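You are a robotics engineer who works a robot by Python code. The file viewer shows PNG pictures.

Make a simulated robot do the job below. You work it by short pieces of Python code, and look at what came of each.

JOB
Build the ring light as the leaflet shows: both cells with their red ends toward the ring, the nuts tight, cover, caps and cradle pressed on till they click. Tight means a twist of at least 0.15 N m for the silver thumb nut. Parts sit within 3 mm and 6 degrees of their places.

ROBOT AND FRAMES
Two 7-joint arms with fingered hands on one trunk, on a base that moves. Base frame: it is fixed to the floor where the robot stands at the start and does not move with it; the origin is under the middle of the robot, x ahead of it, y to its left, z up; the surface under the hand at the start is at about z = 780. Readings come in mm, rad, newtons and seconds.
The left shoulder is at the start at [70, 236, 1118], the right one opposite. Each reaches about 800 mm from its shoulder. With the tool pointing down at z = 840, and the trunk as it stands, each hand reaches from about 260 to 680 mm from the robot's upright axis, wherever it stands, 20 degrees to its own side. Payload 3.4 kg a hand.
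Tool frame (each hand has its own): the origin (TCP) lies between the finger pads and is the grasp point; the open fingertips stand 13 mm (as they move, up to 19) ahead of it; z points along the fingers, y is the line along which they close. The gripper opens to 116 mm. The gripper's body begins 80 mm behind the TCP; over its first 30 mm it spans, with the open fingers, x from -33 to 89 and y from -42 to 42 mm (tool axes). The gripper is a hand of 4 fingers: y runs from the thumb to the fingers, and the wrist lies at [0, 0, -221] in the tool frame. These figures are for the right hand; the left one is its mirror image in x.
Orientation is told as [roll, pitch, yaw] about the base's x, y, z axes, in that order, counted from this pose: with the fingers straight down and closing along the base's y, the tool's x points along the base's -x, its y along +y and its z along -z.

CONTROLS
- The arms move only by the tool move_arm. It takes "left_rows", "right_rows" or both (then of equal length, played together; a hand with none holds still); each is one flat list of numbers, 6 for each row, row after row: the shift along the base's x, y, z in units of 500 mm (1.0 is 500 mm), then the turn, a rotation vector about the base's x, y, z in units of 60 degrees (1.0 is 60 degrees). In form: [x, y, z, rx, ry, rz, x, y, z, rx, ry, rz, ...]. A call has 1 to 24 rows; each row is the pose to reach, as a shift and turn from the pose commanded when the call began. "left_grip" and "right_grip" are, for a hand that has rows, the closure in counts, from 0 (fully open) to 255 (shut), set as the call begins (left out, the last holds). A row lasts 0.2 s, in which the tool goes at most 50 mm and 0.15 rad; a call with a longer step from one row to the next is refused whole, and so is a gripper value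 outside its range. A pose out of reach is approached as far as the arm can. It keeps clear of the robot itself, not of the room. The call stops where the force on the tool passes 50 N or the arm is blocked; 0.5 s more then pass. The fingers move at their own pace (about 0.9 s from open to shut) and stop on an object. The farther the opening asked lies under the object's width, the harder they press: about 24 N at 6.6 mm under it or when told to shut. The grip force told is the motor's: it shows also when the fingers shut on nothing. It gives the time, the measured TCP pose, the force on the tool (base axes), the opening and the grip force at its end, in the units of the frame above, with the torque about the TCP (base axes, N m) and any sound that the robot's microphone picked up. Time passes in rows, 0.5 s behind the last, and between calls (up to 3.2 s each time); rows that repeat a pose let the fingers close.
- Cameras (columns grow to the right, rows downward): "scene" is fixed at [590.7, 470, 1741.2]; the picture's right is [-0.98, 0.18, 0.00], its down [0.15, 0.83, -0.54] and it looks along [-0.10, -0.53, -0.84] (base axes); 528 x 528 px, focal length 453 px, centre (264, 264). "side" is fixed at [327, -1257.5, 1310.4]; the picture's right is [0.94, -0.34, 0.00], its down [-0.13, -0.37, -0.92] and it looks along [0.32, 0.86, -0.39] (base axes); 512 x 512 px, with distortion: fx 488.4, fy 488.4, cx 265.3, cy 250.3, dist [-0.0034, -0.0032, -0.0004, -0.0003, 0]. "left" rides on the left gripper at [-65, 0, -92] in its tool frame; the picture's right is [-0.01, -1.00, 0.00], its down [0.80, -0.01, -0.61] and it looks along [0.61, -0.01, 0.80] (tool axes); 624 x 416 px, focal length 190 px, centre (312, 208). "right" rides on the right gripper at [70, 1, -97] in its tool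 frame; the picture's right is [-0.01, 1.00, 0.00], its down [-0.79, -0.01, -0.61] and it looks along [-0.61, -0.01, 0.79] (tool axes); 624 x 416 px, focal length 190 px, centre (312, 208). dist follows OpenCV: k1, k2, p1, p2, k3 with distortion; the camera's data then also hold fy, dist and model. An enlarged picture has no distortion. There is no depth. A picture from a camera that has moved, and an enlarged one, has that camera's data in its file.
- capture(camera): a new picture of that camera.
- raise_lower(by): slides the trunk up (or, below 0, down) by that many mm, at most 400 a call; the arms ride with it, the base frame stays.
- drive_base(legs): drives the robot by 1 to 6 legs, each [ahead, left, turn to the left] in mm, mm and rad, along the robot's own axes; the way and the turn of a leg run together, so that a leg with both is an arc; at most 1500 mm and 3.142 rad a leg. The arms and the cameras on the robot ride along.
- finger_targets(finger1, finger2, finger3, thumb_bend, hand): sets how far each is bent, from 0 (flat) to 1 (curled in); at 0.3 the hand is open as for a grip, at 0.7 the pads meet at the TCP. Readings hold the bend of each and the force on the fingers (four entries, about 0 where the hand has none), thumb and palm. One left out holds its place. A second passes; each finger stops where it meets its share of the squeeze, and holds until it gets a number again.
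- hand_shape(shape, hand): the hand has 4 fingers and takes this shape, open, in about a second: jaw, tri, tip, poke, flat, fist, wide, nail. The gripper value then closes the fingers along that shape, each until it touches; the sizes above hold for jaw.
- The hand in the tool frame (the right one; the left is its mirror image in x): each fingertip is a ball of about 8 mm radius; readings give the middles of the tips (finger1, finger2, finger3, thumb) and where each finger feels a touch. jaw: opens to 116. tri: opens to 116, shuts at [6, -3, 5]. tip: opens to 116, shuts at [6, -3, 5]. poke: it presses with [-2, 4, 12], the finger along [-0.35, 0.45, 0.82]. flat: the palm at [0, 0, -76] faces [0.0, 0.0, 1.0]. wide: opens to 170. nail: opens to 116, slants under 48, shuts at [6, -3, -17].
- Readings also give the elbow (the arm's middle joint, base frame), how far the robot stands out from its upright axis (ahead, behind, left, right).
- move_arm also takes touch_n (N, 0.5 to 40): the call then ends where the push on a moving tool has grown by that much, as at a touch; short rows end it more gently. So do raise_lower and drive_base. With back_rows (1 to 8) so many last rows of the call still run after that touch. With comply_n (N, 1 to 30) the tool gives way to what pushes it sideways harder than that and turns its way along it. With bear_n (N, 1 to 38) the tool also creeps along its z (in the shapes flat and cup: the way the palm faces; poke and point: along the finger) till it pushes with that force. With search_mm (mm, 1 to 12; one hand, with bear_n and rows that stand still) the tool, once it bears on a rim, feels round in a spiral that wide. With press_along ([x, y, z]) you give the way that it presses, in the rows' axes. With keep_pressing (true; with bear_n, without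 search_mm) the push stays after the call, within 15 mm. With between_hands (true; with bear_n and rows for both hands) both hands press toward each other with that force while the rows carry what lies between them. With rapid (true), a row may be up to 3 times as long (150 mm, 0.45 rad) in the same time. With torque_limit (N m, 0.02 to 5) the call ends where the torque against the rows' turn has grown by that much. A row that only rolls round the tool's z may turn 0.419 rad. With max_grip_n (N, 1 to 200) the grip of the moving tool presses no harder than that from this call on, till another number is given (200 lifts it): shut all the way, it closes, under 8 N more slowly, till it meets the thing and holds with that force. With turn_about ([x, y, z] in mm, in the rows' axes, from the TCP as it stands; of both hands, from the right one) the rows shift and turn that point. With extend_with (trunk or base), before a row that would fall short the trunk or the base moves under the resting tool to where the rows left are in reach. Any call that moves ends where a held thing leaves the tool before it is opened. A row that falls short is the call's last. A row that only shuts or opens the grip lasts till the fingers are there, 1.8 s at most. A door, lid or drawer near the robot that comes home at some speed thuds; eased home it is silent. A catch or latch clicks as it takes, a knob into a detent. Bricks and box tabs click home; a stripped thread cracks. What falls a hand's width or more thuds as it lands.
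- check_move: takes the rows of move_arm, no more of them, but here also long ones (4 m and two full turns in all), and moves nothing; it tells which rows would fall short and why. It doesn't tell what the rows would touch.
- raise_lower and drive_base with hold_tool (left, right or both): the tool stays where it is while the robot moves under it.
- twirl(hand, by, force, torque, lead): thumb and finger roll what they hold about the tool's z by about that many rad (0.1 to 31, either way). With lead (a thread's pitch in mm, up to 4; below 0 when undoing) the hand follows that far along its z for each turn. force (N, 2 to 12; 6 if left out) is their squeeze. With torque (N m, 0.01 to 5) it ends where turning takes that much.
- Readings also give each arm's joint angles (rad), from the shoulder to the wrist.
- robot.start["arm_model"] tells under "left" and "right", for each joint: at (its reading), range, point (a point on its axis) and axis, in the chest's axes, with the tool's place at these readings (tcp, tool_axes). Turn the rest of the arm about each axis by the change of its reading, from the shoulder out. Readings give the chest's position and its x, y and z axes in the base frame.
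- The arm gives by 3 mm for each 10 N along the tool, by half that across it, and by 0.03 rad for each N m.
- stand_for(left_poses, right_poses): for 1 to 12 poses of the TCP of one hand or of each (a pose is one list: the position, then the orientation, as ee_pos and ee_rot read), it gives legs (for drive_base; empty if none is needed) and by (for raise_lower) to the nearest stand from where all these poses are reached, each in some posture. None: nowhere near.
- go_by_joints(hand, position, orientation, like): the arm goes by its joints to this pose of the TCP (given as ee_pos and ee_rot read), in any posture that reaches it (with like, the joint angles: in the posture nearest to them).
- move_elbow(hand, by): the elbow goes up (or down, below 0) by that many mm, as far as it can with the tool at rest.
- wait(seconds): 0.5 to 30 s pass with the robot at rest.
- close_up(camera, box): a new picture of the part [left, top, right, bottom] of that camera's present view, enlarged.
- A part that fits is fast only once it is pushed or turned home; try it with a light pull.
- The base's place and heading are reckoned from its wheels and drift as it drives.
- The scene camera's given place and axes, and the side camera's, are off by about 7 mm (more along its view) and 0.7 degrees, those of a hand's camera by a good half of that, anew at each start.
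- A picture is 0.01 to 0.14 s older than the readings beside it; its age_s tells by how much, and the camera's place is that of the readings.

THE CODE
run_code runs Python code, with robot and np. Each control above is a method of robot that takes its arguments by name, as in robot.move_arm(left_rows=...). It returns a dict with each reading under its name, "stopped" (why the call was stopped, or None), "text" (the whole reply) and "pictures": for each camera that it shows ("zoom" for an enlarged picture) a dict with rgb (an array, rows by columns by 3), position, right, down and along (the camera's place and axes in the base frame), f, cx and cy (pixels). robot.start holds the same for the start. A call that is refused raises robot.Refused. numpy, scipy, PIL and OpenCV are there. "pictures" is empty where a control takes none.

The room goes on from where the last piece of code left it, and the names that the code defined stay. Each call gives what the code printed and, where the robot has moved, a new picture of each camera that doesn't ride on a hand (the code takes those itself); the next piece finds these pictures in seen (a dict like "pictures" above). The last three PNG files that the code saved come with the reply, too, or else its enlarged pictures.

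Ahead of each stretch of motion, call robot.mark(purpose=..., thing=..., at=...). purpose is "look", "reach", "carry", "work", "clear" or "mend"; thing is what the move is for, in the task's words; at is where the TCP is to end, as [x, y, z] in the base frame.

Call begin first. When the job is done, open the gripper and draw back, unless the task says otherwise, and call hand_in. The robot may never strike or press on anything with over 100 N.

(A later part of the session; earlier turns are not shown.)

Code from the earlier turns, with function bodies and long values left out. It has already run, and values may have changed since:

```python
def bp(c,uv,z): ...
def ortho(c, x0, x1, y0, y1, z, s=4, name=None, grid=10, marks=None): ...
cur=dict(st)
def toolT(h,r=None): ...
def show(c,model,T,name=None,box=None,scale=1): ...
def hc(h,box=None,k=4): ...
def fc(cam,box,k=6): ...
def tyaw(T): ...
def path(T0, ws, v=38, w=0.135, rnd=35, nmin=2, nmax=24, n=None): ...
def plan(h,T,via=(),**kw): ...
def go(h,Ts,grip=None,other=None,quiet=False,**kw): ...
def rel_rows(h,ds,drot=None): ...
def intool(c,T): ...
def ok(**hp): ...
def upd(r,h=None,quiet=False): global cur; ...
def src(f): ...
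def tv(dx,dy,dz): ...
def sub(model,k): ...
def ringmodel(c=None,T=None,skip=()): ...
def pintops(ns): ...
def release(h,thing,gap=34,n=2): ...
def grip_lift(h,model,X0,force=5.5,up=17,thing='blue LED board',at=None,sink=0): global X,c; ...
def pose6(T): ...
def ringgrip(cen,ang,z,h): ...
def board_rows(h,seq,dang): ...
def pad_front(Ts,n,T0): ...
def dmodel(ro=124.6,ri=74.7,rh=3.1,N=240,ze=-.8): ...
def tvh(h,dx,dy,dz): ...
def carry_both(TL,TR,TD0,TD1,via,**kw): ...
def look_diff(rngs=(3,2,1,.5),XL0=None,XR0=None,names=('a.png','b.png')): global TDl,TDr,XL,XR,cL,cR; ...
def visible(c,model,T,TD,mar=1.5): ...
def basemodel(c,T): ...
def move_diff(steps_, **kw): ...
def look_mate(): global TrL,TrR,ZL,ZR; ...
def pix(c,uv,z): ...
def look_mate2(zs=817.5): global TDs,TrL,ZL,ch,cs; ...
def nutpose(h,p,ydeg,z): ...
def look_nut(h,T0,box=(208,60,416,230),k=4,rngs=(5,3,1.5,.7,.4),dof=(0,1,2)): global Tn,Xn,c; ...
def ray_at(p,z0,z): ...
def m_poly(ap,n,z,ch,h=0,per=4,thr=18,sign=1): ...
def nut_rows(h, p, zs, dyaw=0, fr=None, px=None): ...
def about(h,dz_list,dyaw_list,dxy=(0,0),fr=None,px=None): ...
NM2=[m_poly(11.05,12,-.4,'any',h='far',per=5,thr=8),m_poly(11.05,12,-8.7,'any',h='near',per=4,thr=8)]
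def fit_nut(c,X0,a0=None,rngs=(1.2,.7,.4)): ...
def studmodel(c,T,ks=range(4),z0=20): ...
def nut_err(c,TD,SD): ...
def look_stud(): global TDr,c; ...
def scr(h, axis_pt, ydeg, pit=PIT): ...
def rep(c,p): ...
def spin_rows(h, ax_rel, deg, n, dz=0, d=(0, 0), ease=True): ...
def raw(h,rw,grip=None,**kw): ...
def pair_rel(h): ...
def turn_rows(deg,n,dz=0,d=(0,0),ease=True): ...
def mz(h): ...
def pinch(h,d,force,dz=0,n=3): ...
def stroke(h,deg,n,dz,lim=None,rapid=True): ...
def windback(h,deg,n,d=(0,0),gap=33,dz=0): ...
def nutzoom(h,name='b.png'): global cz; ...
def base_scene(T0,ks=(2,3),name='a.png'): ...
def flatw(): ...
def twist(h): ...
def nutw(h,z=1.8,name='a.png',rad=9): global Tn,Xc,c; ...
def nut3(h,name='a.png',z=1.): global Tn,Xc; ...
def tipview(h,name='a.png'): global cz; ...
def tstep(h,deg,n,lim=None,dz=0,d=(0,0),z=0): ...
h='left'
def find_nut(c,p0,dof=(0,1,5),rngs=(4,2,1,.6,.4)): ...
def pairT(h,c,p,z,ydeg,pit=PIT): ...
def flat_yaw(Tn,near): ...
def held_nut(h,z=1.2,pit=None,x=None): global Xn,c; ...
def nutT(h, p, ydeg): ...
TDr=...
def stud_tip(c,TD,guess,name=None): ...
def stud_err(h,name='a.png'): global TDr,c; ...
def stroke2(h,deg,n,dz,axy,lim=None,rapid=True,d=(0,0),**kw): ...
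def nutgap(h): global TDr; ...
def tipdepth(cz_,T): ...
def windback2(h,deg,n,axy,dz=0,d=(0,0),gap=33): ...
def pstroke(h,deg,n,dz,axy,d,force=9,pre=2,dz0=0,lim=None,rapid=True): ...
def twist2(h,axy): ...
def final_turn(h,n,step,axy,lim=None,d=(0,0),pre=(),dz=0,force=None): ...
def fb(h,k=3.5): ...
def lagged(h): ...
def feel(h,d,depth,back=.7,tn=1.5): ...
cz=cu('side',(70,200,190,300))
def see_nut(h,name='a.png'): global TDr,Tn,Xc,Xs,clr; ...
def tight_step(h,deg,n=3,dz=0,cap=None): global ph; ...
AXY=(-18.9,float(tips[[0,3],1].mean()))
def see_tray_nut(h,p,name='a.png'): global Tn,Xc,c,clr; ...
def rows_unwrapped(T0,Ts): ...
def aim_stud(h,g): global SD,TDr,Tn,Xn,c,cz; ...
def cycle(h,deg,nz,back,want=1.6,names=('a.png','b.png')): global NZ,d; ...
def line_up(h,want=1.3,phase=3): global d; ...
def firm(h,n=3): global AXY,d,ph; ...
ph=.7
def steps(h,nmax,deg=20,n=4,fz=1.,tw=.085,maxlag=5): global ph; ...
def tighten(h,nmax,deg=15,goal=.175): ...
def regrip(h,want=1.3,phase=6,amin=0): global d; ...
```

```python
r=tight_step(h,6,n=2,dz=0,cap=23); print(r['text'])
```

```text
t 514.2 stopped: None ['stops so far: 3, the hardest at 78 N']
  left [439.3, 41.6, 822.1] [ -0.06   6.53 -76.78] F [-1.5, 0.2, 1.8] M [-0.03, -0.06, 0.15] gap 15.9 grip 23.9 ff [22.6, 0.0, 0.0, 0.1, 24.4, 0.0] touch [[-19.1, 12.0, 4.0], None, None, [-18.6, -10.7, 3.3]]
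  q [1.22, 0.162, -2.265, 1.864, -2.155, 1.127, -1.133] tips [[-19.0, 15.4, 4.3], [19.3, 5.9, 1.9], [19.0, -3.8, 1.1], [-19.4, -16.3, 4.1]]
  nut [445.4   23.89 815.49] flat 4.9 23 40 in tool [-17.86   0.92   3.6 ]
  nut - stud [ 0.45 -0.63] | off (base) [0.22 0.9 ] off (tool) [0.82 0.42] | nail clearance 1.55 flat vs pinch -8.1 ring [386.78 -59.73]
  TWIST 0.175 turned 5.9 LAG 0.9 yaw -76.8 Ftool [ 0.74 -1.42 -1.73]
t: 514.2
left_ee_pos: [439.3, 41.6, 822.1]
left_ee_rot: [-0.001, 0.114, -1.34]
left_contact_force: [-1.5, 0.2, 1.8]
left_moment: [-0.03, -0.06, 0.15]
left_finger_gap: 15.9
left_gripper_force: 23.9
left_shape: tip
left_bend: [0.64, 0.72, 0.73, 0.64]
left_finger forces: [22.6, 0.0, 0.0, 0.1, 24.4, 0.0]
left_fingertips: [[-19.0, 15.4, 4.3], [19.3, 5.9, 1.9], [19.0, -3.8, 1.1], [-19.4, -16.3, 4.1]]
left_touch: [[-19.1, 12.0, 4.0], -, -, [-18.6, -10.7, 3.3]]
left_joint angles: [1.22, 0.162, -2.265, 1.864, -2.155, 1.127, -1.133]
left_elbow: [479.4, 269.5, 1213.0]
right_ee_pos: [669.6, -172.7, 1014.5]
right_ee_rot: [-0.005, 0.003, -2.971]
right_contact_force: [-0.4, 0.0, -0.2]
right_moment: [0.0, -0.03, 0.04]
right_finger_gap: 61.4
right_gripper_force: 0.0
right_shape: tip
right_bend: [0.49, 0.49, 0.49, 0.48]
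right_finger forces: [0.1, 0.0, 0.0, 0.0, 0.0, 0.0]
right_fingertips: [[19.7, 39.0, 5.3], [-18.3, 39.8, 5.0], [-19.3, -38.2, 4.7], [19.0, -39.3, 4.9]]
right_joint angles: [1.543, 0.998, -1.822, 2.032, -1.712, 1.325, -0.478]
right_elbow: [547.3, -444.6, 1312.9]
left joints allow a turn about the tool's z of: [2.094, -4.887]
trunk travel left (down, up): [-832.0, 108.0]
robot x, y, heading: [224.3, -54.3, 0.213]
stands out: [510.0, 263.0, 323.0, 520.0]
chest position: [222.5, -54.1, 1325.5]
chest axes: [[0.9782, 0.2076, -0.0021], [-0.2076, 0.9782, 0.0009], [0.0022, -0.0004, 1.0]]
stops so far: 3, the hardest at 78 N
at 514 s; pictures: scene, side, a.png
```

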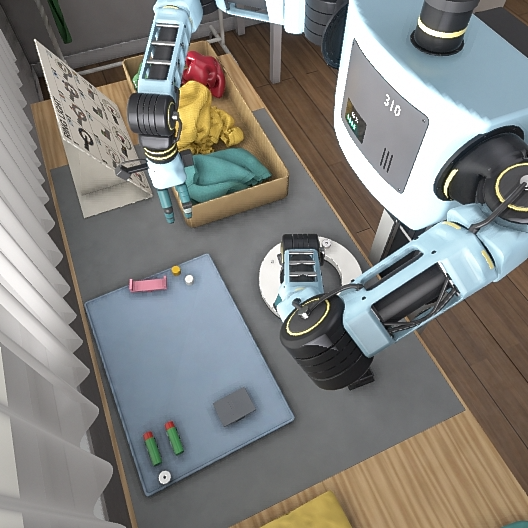

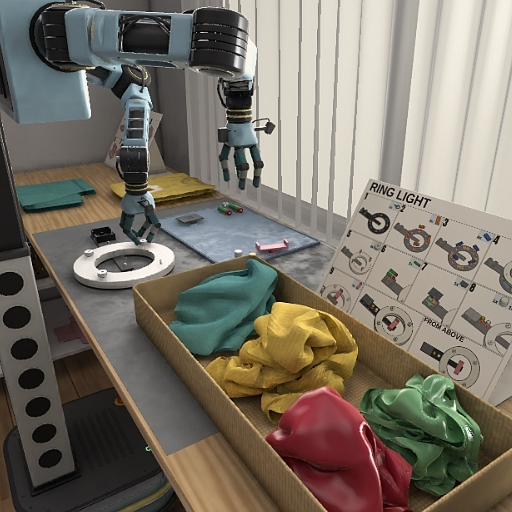

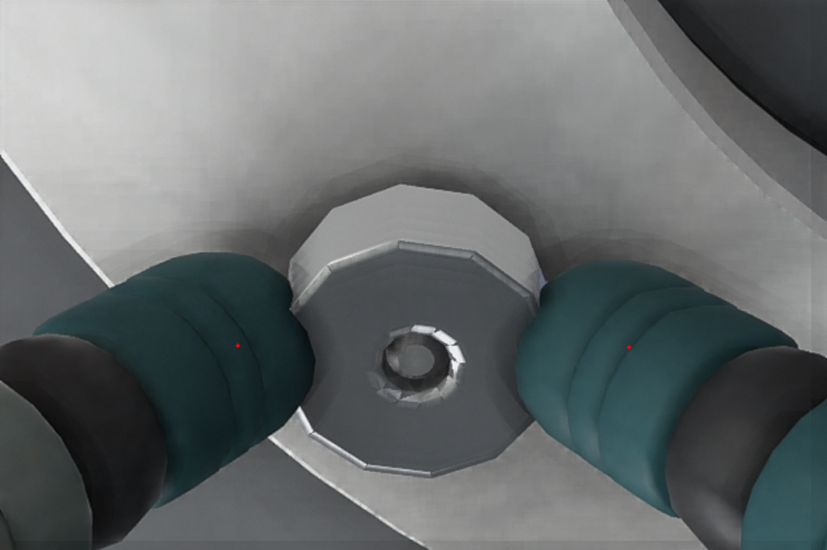

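```python
r=tight_step(h,9,n=3,dz=0,cap=23)
```

```text
t 515.3 stopped: None ['stops so far: 3, the hardest at 78 N']
  left [442.8, 40.9, 822.6] [  0.06   6.47 -86.17] F [-1.1, -1.1, 3.8] M [-0.09, 0.02, 0.19] gap 15.9 grip 23.1 ff [24.0, 0.0, 0.0, 0.0, 25.0, 0.0] touch [[-19.2, 11.9, 3.6], None, None, [-18.5, -10.6, 4.0]]
  q [1.234, 0.15, -2.283, 1.866, -2.168, 1.119, -1.271] tips [[-19.2, 17.3, 4.2], [19.3, 5.9, 1.9], [19.0, -3.8, 1.1], [-19.8, -15.4, 3.7]]
  nut [446.29  23.37 814.77] flat 28.4 19 39 in tool [-18.08   0.98   3.  ]
  nut - stud [ 0.45 -0.5 ] | off (base) [0.45 0.56] off (tool) [0.53 0.49] | nail clearance 0.98 flat vs pinch -5.4 ring [387.68 -60.39]
  TWIST 0.211 turned 9.4 LAG 2.9 yaw -86.2 Ftool [-0.59 -1.17 -3.89]
at 515 s; pictures: scene, side, a.png
```

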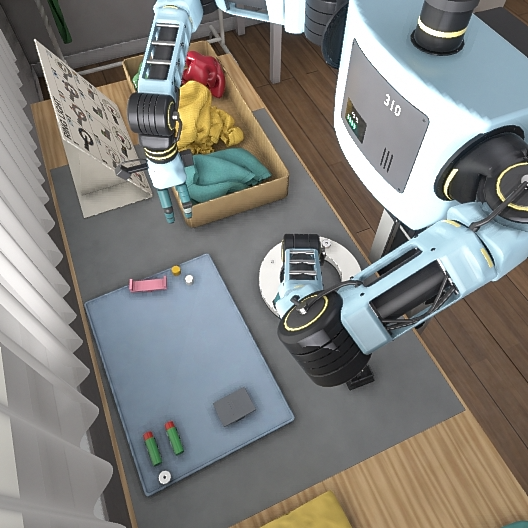

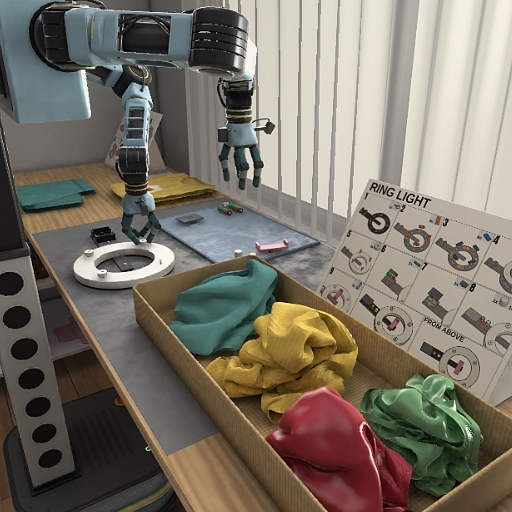

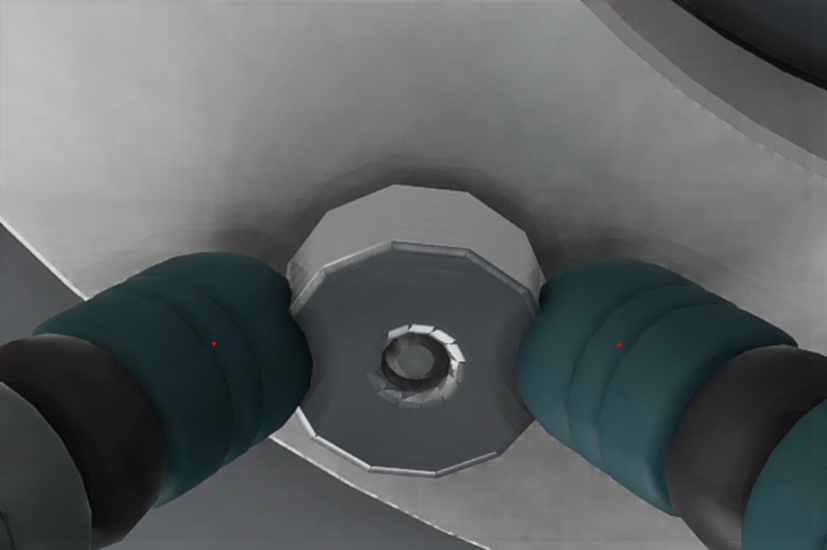

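```python
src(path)
cs=fc('scene',(120,400,220,500),6)
ortho(cs,700,820,200,360,800,s=5,name='a.png')
cs2=fc('scene',(80,230,320,500),3)
ortho(cs2,530,860,-180,360,795,s=2,name='b.png',grid=20)
```

```text
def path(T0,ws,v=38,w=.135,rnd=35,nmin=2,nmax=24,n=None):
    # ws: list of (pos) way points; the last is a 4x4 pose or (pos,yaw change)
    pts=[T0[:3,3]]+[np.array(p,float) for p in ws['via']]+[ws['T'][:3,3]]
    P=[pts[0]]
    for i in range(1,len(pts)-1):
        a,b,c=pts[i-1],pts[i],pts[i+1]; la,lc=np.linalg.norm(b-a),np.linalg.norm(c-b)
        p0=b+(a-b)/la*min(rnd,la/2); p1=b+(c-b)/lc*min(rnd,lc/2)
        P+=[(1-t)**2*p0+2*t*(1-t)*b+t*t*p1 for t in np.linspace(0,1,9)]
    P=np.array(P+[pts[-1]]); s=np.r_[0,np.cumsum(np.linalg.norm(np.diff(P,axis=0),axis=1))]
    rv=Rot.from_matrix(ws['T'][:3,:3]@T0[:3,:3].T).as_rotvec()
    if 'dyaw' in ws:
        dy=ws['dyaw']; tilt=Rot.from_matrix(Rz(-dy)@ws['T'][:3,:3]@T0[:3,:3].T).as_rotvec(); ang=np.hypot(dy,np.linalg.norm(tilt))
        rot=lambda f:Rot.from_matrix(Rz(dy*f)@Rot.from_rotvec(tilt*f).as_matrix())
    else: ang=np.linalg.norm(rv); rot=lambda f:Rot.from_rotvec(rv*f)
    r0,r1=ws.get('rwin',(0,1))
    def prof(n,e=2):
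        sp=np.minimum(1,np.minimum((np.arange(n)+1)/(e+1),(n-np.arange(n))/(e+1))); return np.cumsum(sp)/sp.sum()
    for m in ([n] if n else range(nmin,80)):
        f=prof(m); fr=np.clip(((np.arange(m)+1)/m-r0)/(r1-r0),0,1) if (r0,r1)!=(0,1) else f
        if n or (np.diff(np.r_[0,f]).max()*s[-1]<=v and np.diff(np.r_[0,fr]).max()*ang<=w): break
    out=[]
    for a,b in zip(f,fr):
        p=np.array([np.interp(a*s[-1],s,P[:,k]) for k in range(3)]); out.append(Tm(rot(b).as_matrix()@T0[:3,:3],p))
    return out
at 515 s; pictures: a.png, b.png
```

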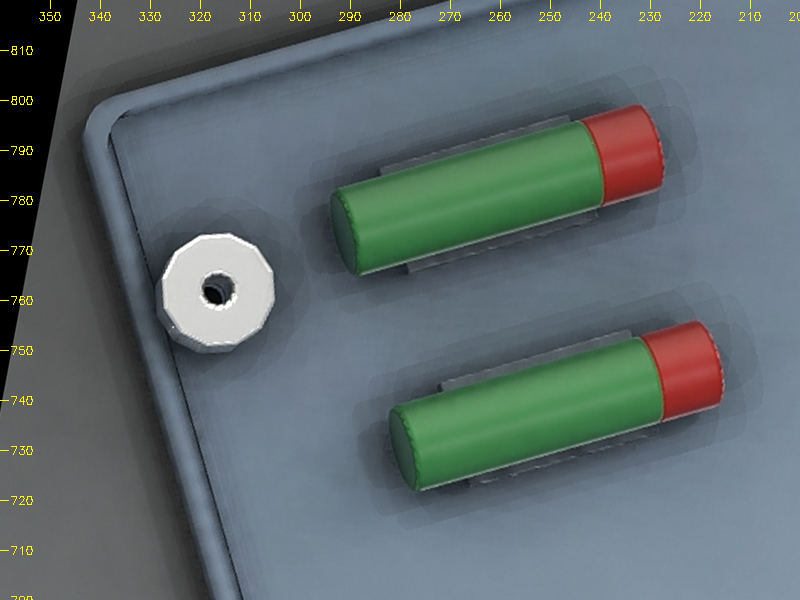

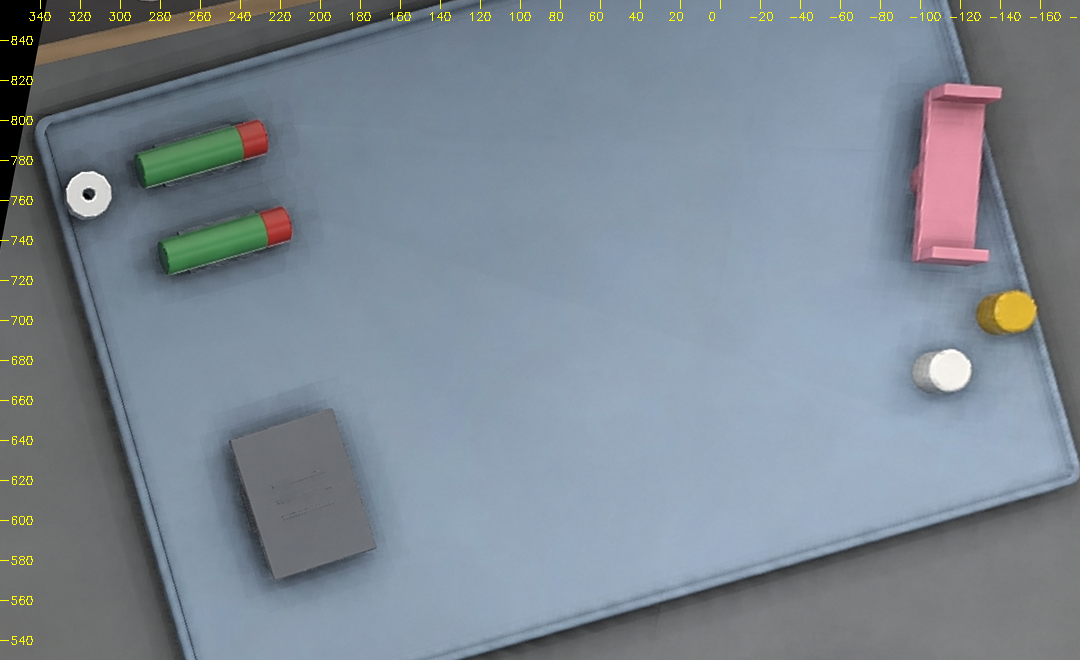

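```python
N4=np.array([762.3,316.3])
for dz in(100,120,140):
    print(dz,[ok(left=[scr('left',[*N4,z+dz],-75,6.5)]) for z in(850,800)])
T0=toolT('left'); print(T0[:3,3])
# reach at S2 with lowered trunk, several yaws
for yd in(150,60,-30,-120): print(yd,ok(left=[scr('left',[469.6,-119,815+120],yd,6.5)]))
```

```text
100 ['ok', 'ok']
120 ['ok', 'ok']
140 ['ok', 'ok']
[442.8  40.9 822.6]
150 left hand would fall short: row 1 (row 1: the arm would meet the robot's body; short by 22.0 mm and 0.209 rad; another posture of the arm reaches the 
60 ok
-30 ok
-120 ok
at 515 s; pictures: scene, side
```

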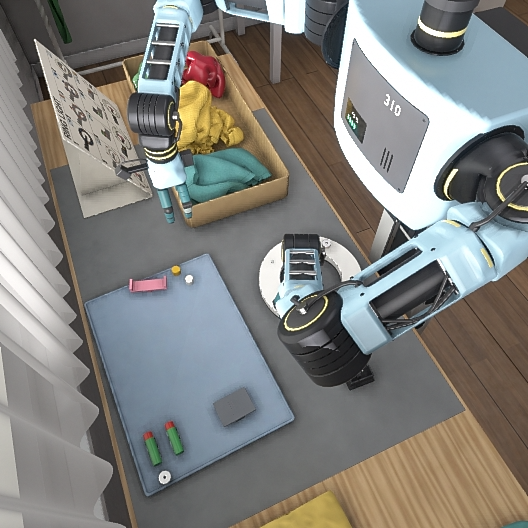

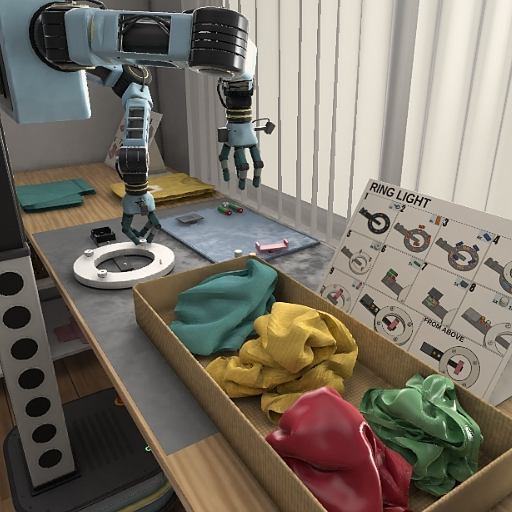

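```python
for dz in(60,75,90):
    print(dz,[ok(left=[scr('left',[*N4,z+dz],-75,6.5)]) for z in(850,800)])
DZ=105
Th=scr('left',[*N4,836+DZ],-75,6.5)
p0=toolT('left')[:3,3]
Ts=[toolT('left')@np.eye(4)]
Ts=rel_rows('left',[[0,0,0],[0,0,1.5]])
P=plan('left',Th,via=[p0+[0,0,62]],v=42,rwin=(.2,.9))
print(len(P),np.array([T[:3,3] for T in P]).round(0)); print(ok(left=Ts+P))
```

```text
60 ['ok', 'left hand would fall short: row 1 (row 1: the arm is stretched; short by 12.0 mm and 0.0 rad; the last pose is in reach with the trunk moved by -50.0 ']
75 ['ok', 'left hand would fall short: row 1 (row 1: the arm is stretched; short by 4.0 mm and 0.0 rad; the last pose is in reach with the trunk moved by -50.0 m']
90 ['ok', 'ok']
14 [[443.  41. 836.]
 [444.  42. 863.]
 [464.  61. 889.]
 [493.  88. 895.]
 [523. 115. 901.]
 [552. 143. 906.]
 [581. 170. 912.]
 [611. 197. 918.]
 [640. 225. 924.]
 [669. 252. 930.]
 [699. 279. 936.]
 [728. 307. 942.]
 [748. 325. 945.]
 [757. 334. 947.]]
ok
at 515 s; pictures: scene, side
```

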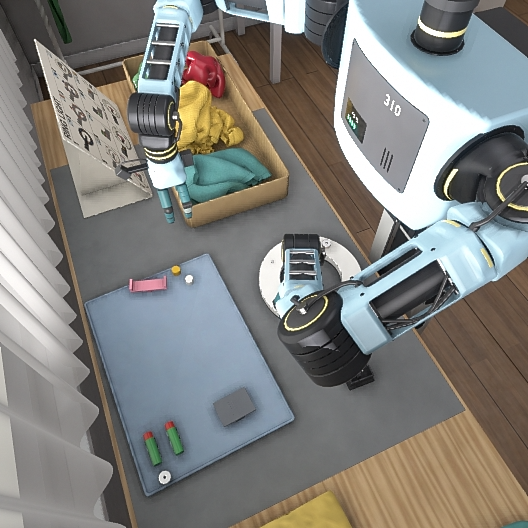

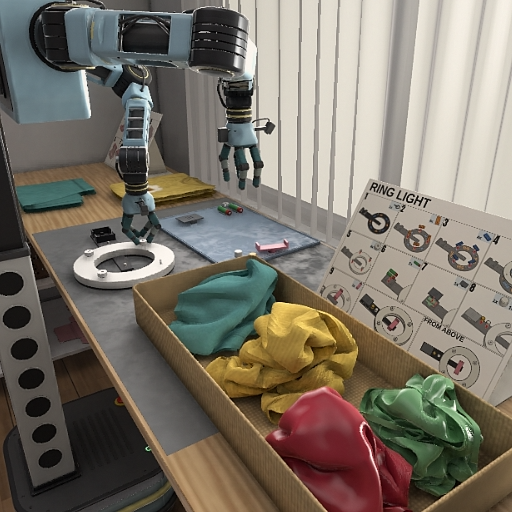

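```python
DZ=110
Th=scr('left',[*N4,836+DZ],-75,6.5)
P=plan('left',Th,via=[p0+[0,0,66]],v=42,rwin=(.2,.9))
robot.mark(purpose='clear',thing='silver thumb nut',at=[float(p0[0]),float(p0[1]),float(p0[2]+40)])
release('left','silver thumb nut',gap=35,n=2)
robot.mark(purpose='reach',thing='silver thumb nut',at=[757,334,807])
r=go('left',P)
if not r['stopped']:
    upd(robot.raise_lower(by=-DZ)); print(cur['chest position'])
    c=hc('left',(208,60,416,200),4); Tn=find_nut(c,[*N4,800]); show(c,NM2,Tn,'a.png')
```

```text
gap 37.2
t 522.0 stopped: None ['stops so far: 3, the hardest at 78 N']
  left [757.0, 332.6, 951.4] [  0.29   6.53 -75.17] F [-0.5, 0.1, -0.3] M [-0.01, 0.0, -0.01] gap 37.2 grip 0.1 ff [0.0, 0.0, 0.0, 0.0, 0.0, 0.0] touch None
  err [0.44 1.44 1.02] [-0.1   0.27  0.2 ] q [1.459, 0.4, -1.983, 0.803, -1.431, 1.215, -2.676] chest z 1325.1
  tips [[-18.6, 25.3, 4.8], [18.4, 25.9, 4.1], [19.3, -25.1, 4.9], [-18.6, -25.8, 4.6]]
t 524.2 stopped: None ['stops so far: 3, the hardest at 78 N']
  left [756.4, 332.5, 843.7] [  0.23   6.53 -75.17] F [0.9, -0.3, -0.1] M [-0.04, 0.01, 0.02] gap 37.2 grip 0.1 ff [0.0, 0.0, 0.0, 0.1, 0.0, 0.0] touch None
  right [669.0, -171.7, 905.8] [  -0.23    0.17 -170.28] F [-0.6, 0.3, 0.2] M [-0.02, 0.01, 0.0] gap 61.4 grip 0.0 ff [0.0, 0.0, 0.0, 0.0, 0.1, 0.1] touch None
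[222.5, -52.4, 1215.9]
  nut [764.57 315.1  800.  ] flat 3.1 49 53 in tool [-24.22   2.32  39.38]
at 524 s; pictures: scene, side, a.png
```

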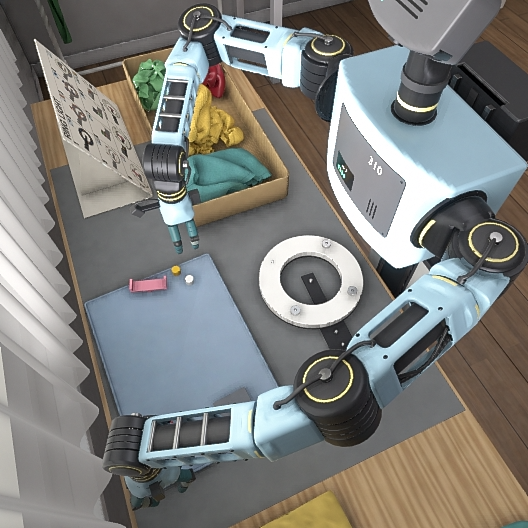

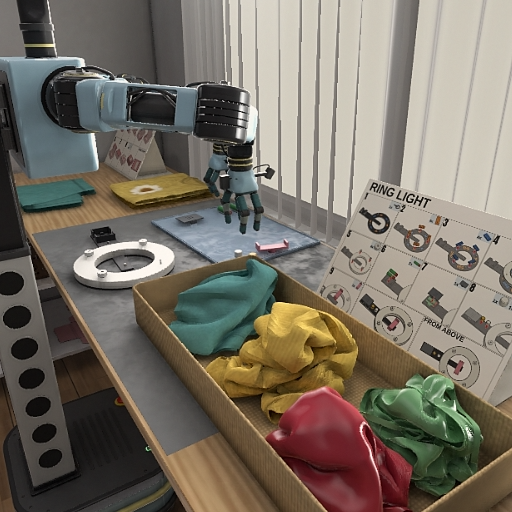

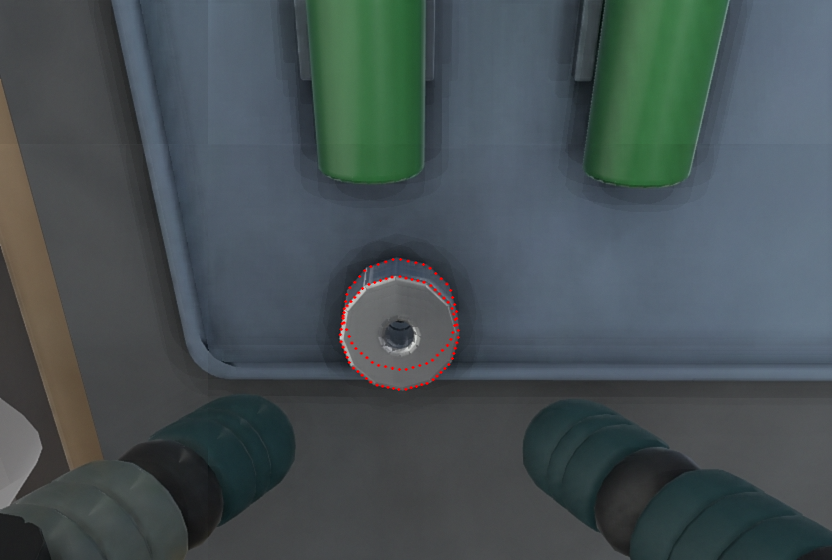

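```python
pr=bp(c,np.array([[300,366.],[700,366.],[300,380.]]),790.8); print(pr, 'rim distance',np.cross((pr[1]-pr[0])[:2]/np.linalg.norm((pr[1]-pr[0])[:2]),(Tn[:3,3]-pr[0])[:2]))
T3=find_nut(c,Tn[:3,3],dof=(0,1,2,5),rngs=(1,.6,.4))
Tg=pairT('left',c,Tn[:2,3],801.5+1.5,-85,6.5); print(Tg[:3,3])
P=plan('left',Tg,via=[Tg[:3,3]+[0,0,22]],v=13,w=.08,rwin=(0,.6)); print(len(P),np.array([T[:3,3] for T in P]).round(1),ok(left=P))
```

```text
[[781.91 331.16 790.8 ]
 [701.38 308.35 790.8 ]
 [781.36 334.33 790.8 ]] rim distance 10.720532715163134
  nut [764.66 314.75 800.76] flat 3.4 53 53 in tool [-24.49   2.31  38.57]
[762.06 332.61 811.21]
4 [[759.1 332.5 838.8]
 [761.8 332.6 828. ]
 [762.1 332.6 816.8]
 [762.1 332.6 811.2]] ok
at 524 s; pictures: scene, side
```

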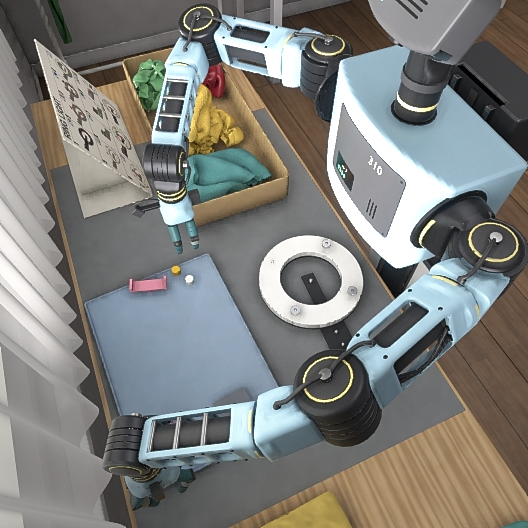

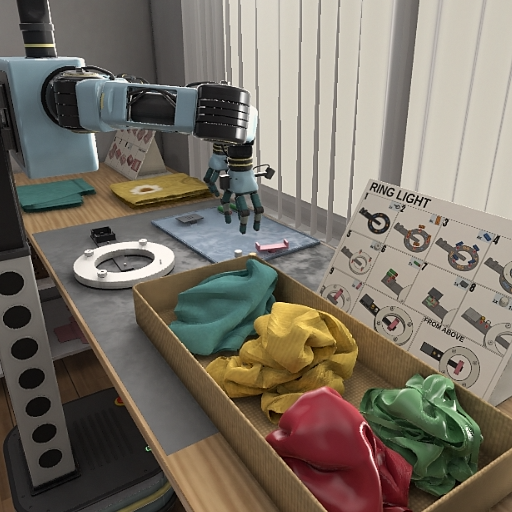

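```python
Tg=pairT('left',c,(Tn[:2,3]+T3[:2,3])/2,801.5+1.,-83,6.5)
P=plan('left',Tg,via=[Tg[:3,3]+[0,0,22]],v=11,w=.08,rwin=(0,.6))
r=go('left',P); d=see_tray_nut('left',Tn[:2,3])
```

```text
t 525.8 stopped: None ['stops so far: 3, the hardest at 78 N']
  left [761.8, 331.8, 809.0] [ -0.06   6.42 -82.68] F [-0.8, -0.3, 0.4] M [-0.01, 0.0, 0.0] gap 37.2 grip 0.1 ff [0.1, 0.0, 0.0, 0.1, 0.1, 0.1] touch None
  err [-0.34  0.56  1.71] [ 0.09 -0.05 -0.33] q [1.37, 0.314, -1.986, 0.634, -1.408, 1.162, -2.876] chest z 1215.9
  tips [[-18.6, 25.3, 4.8], [18.4, 25.9, 4.1], [19.3, -25.1, 4.9], [-18.6, -25.8, 4.6]]
  nut [765.97 315.14 800.  ] flat 3.7 34 55 in tool [-18.02   0.23   6.39]
  nut [766.13 314.04 801.42] flat 3.4 55 55 in tool [-18.97   0.26   4.84]
  off [-0.39  0.93] clearance 4.19 by size 2.76
at 526 s; pictures: scene, side, a.png
```

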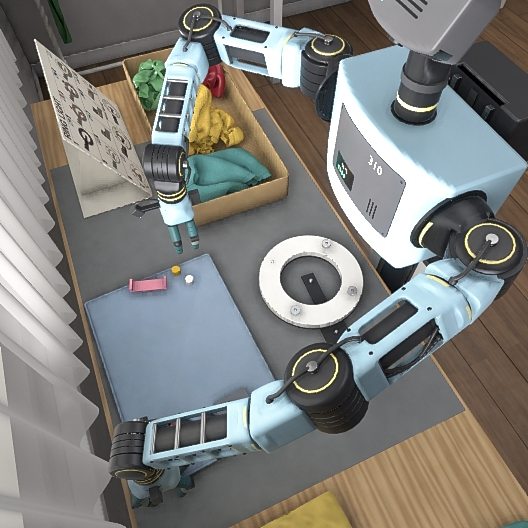

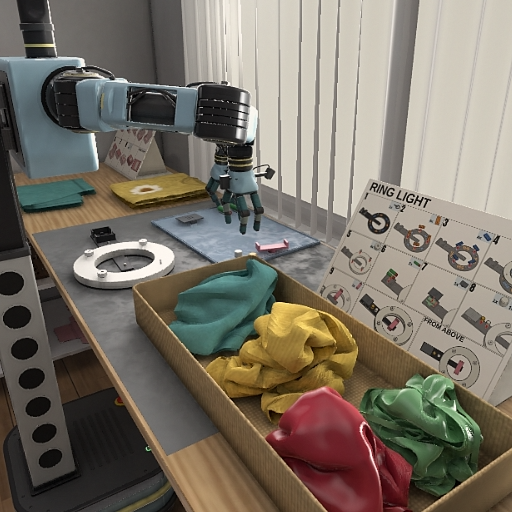

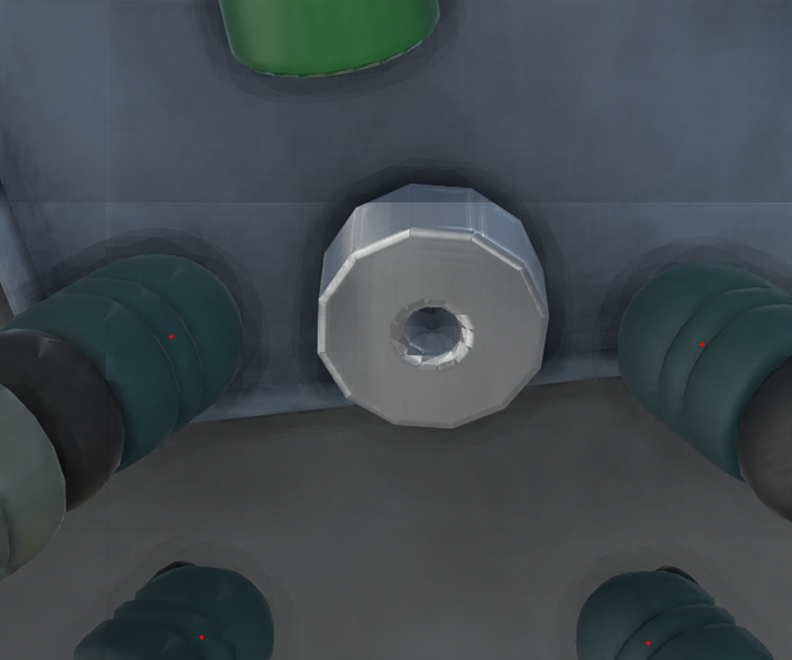

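```python
r=go('left',rel_rows('left',[[-.1,0,-2.0]]),quiet=True); d=see_tray_nut('left',Tn[:2,3]); print(cur['left_contact_force'])
```

```text
nut [765.17 314.52 800.  ] flat 3.5 44 55 in tool [-17.87   0.42   3.51]
  nut [765.25 313.98 800.74] flat 3.4 55 55 in tool [-18.33   0.44   2.71]
  off [-0.18  0.78] clearance 1.31 by size 0.57
[-0.8, 0.7, -0.5]
at 526 s; pictures: scene, side, a.png
```

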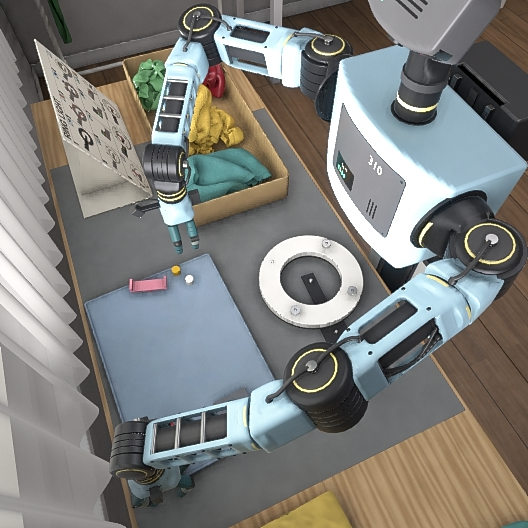

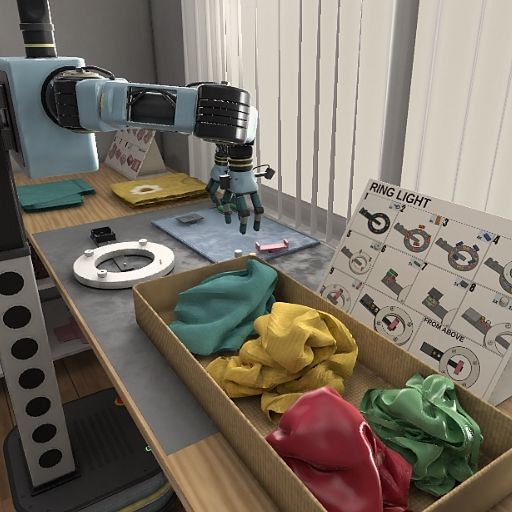

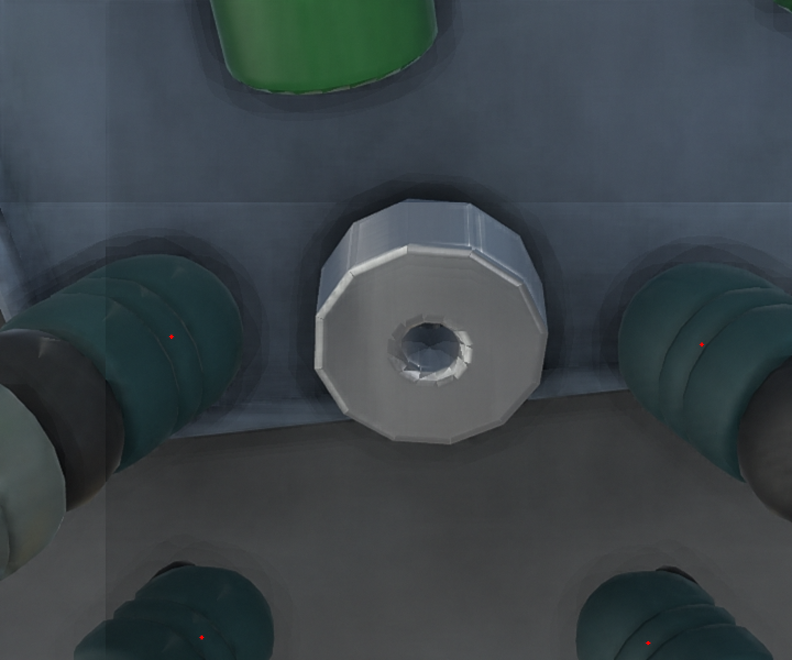

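```python
r=go('left',rel_rows('left',[[0,.2,-.8]]*3),grip=255,max_grip_n=8)
T=held_nut('left'); T3=find_nut(c,T[:3,3],dof=(0,1,2,5),rngs=(1,.6,.4)); tipview('left')
```

```text
t 528.3 stopped: None ['stops so far: 3, the hardest at 78 N']
  left [762.1, 332.4, 806.5] [ -0.06   6.53 -82.68] F [-1.4, -0.5, 1.1] M [0.0, -0.01, -0.01] gap 12.0 grip 4.8 ff [1.4, 0.0, 0.0, 0.1, 2.0, 0.0] touch [[-19.3, 8.8, 5.1], None, None, [-19.7, -12.8, 5.4]]
  err [-1.2  0.1  0.3] [0. 0. 0.] q [1.36, 0.3, -1.984, 0.604, -1.407, 1.161, -2.889] chest z 1215.9
  tips [[-18.9, 16.1, 4.6], [18.0, 7.8, 5.8], [19.0, -5.9, 4.9], [-19.2, -19.9, 4.8]]
  nut [764.88 314.23 802.46] flat 3.8 46 51 in tool [-18.46  -1.53   1.17]
  nut [764.85 314.44 802.15] flat 3.5 47 52 in tool [-18.29  -1.53   1.5 ]
at 528 s; pictures: scene, side, b.png, a.png
```

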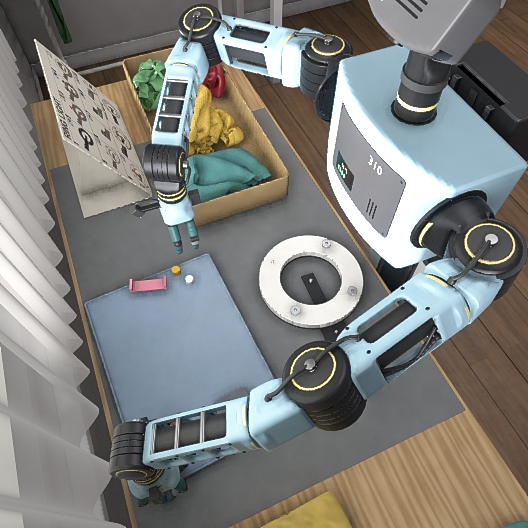

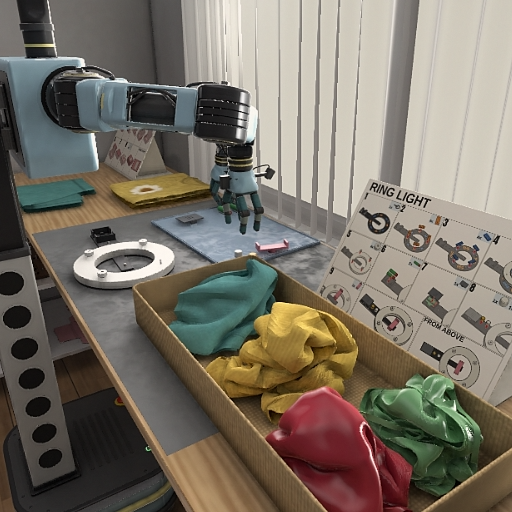

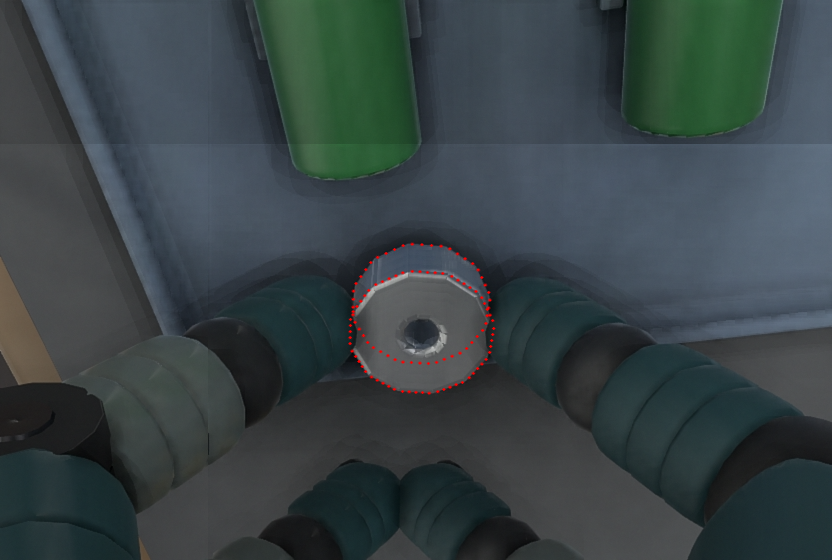

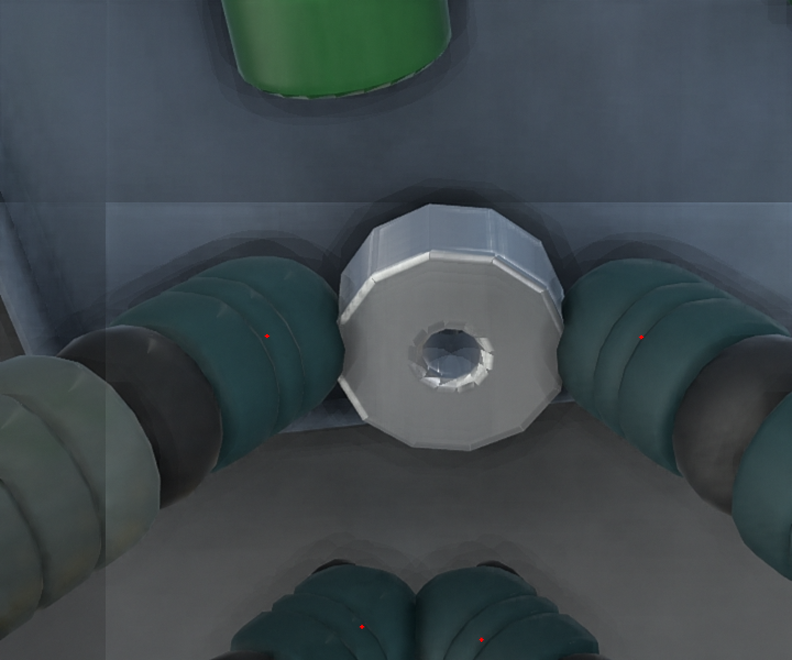

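```python
robot.mark(purpose='carry',thing='silver thumb nut',at=[486,-128,824])
r=go('left',rel_rows('left',[[0,0,0],[0,0,3],[0,-.5,10],[0,-.5,19],[0,-.5,26]]),grip=255,max_grip_n=10)
T=held_nut('left'); T3=find_nut(c,T[:3,3],dof=(0,1,2,5),rngs=(1,.6,.4)); tipview('left')
```

```text
t 529.9 stopped: None ['stops so far: 3, the hardest at 78 N']
  left [763.9, 332.4, 832.5] [  0.06   6.53 -82.68] F [0.4, -0.4, 0.6] M [-0.02, 0.02, 0.0] gap 15.7 grip 10.0 ff [7.8, 0.1, 0.0, 0.1, 7.9, 0.0] touch [[-18.8, 9.0, 4.1], None, None, [-19.0, -13.5, 5.1]]
  err [-1.8 -0.5  0. ] [-0.01  0.11  0.01] q [1.431, 0.363, -1.988, 0.735, -1.421, 1.194, -2.834] chest z 1215.9
  tips [[-19.0, 15.0, 4.2], [18.5, 6.1, 4.5], [19.2, -3.6, 4.2], [-18.9, -19.1, 4.6]]
  nut [762.77 314.25 827.86] flat 2.7 37 49 in tool [-18.02  -1.51   1.22]
  nut [762.78 314.29 827.8 ] flat 2.6 37 49 in tool [-17.99  -1.49   1.29]
at 530 s; pictures: scene, side, b.png, a.png
```

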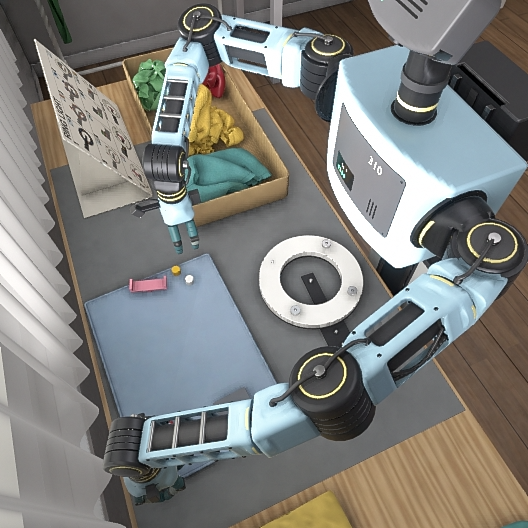

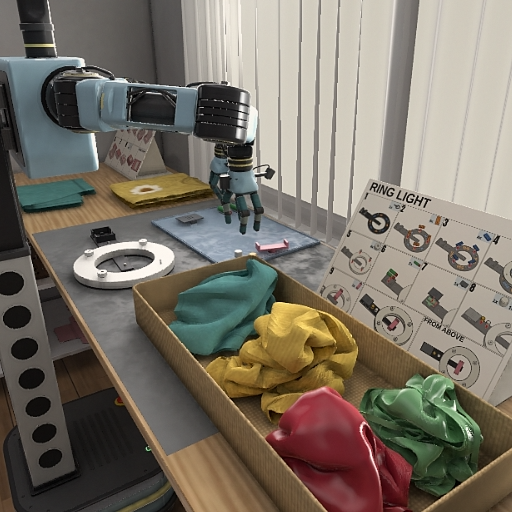

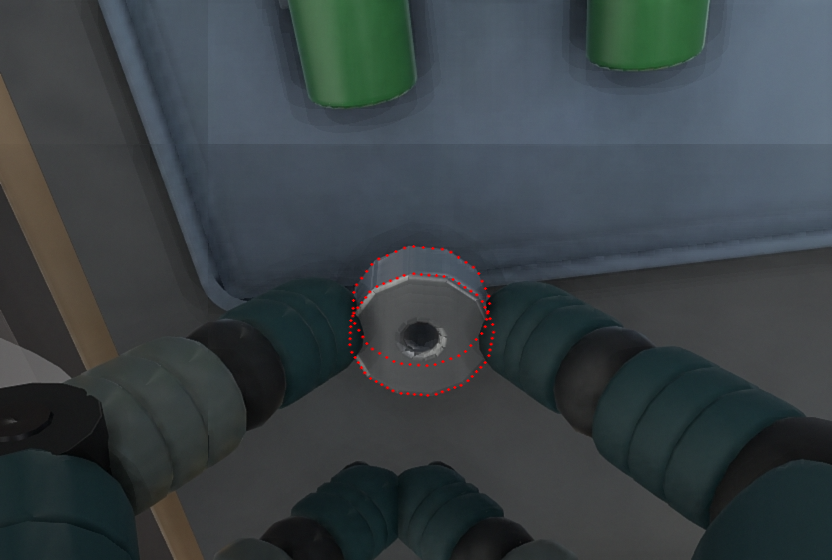

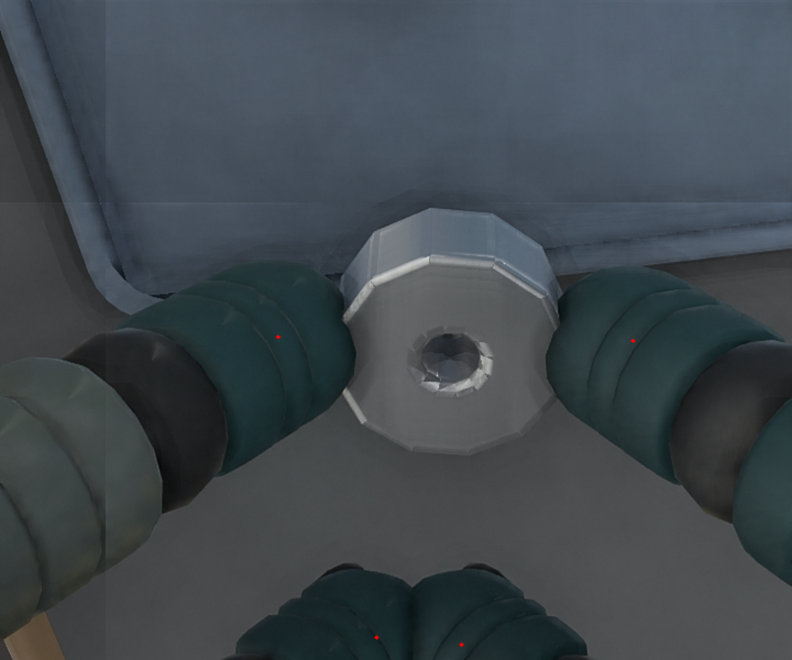

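```python
g=np.array([469.8,-118.6,813.8]); h='left'
Tg=nutT(h,g+[0,0,38.6],150); dy=np.radians(150-np.degrees(tyaw(toolT(h))))
p0=toolT(h)[:3,3]
P=plan(h,Tg,via=[p0+[-25,-35,42],Tg[:3,3]+[25,40,12]],v=32,w=.24,dyaw=dy); print(len(P),np.degrees(dy)); print(np.array([T[:3,3] for T in P]).round(0))
T0=toolT(h)
def chk(Ts):
    r=robot.check_move(left_rows=rows_unwrapped(T0,Ts)); return r['text'][:400]
print(chk(P))
Q=P[::3]+[P[-1]]+[nutT(h,g+[0,0,3],a) for a in(150,170,120,70,20,-30,-80,-120,-150,-165,-175)]
print(len(Q),chk(Q))
```

```text
20 232.6778098373778
[[ 760.  326.  840.]
 [ 751.  314.  854.]
 [ 737.  293.  870.]
 [ 721.  267.  874.]
 [ 705.  240.  873.]
 [ 689.  214.  873.]
 [ 674.  187.  873.]
 [ 658.  161.  872.]
 [ 642.  134.  872.]
 [ 626.  108.  871.]
 [ 611.   81.  871.]
 [ 595.   55.  870.]
 [ 579.   28.  870.]
 [ 563.    2.  869.]
 [ 548.  -24.  869.]
 [ 532.  -51.  868.]
 [ 516.  -77.  867.]
 [ 500. -103.  863.]
 [ 490. -120.  858.]
 [ 484. -129.  856.]]
every row is in reach
left fingertips at the last pose, as now bent (base frame): [[458.0, -133.0, 850.0], [495.0, -145.0, 854.0], [501.0, -135.0, 854.0], [476.0, -103.0, 850.0]]
19 every row is in reach
left fingertips at the last pose, as now bent (base frame): [[468.0, -135.0, 814.0], [505.0, -124.0, 818.0], [504.0, -113.0, 818.0], [465.0, -101.0, 814.0]]
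at 530 s; pictures: scene, side
```

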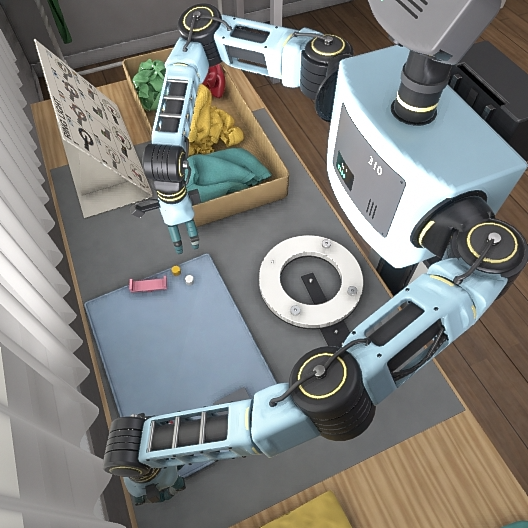

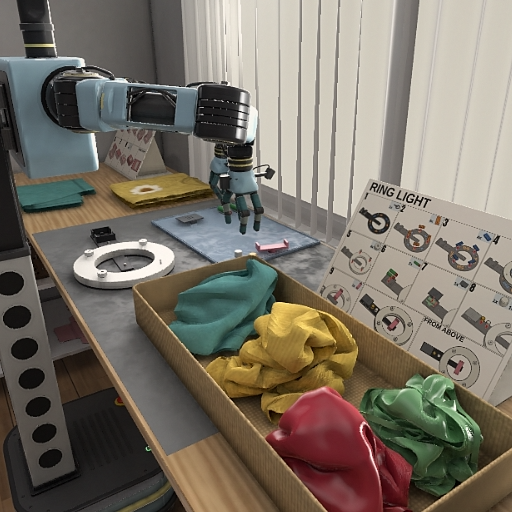

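```python
P=plan(h,Tg,via=[p0+[-25,-35,42],Tg[:3,3]+[25,40,12]],v=29,w=.22,dyaw=dy); print(len(P))
r=raw(h,rows_unwrapped(toolT(h),P),rapid=True)
TDr0=TDr.copy()
Tn,T3=aim_stud(h,g); print(intool(cz,Tn)[:3,3],intool(cz,T3)[:3,3])
```

```text
22
t 535.7 stopped: None ['stops so far: 3, the hardest at 78 N']
  left [484.1, -125.9, 854.1] [  0.17   6.36 149.89] F [-0.4, 0.2, -0.6] M [0.0, 0.02, -0.02] gap 15.7 grip 10.0 ff [7.9, 0.1, 0.1, 0.1, 8.0, 0.0] touch [[-19.6, 9.0, 3.8], None, None, [-19.2, -13.7, 4.4]]
  q [1.543, -0.229, -2.0, 1.806, -1.826, 1.14, 2.951] tips [[-19.3, 14.3, 3.9], [18.5, 6.1, 4.5], [19.2, -3.6, 4.2], [-18.9, -19.1, 4.6]]
  fit [386.62 -63.27 801.72] [0.   0.01 0.  ] n 81 inl 80 med 0.12
  stud [ 469.39 -121.18  813.05] 25
  nut [ 468.79 -119.14  850.97] flat 26.1 24 46 in tool [-18.24  -1.67   1.2 ]
  nut [ 469.34 -119.41  849.75] flat 25.8 37 44 in tool [-17.76  -1.72   2.48]
[ 82.77 -57.9   11.35] [  0.6   -2.04 -37.92] [  0.05  -1.76 -36.7 ]
[-18.24  -1.67   1.2 ] [-17.76  -1.72   2.48]
at 536 s; pictures: scene, side, b.png, a.png
```

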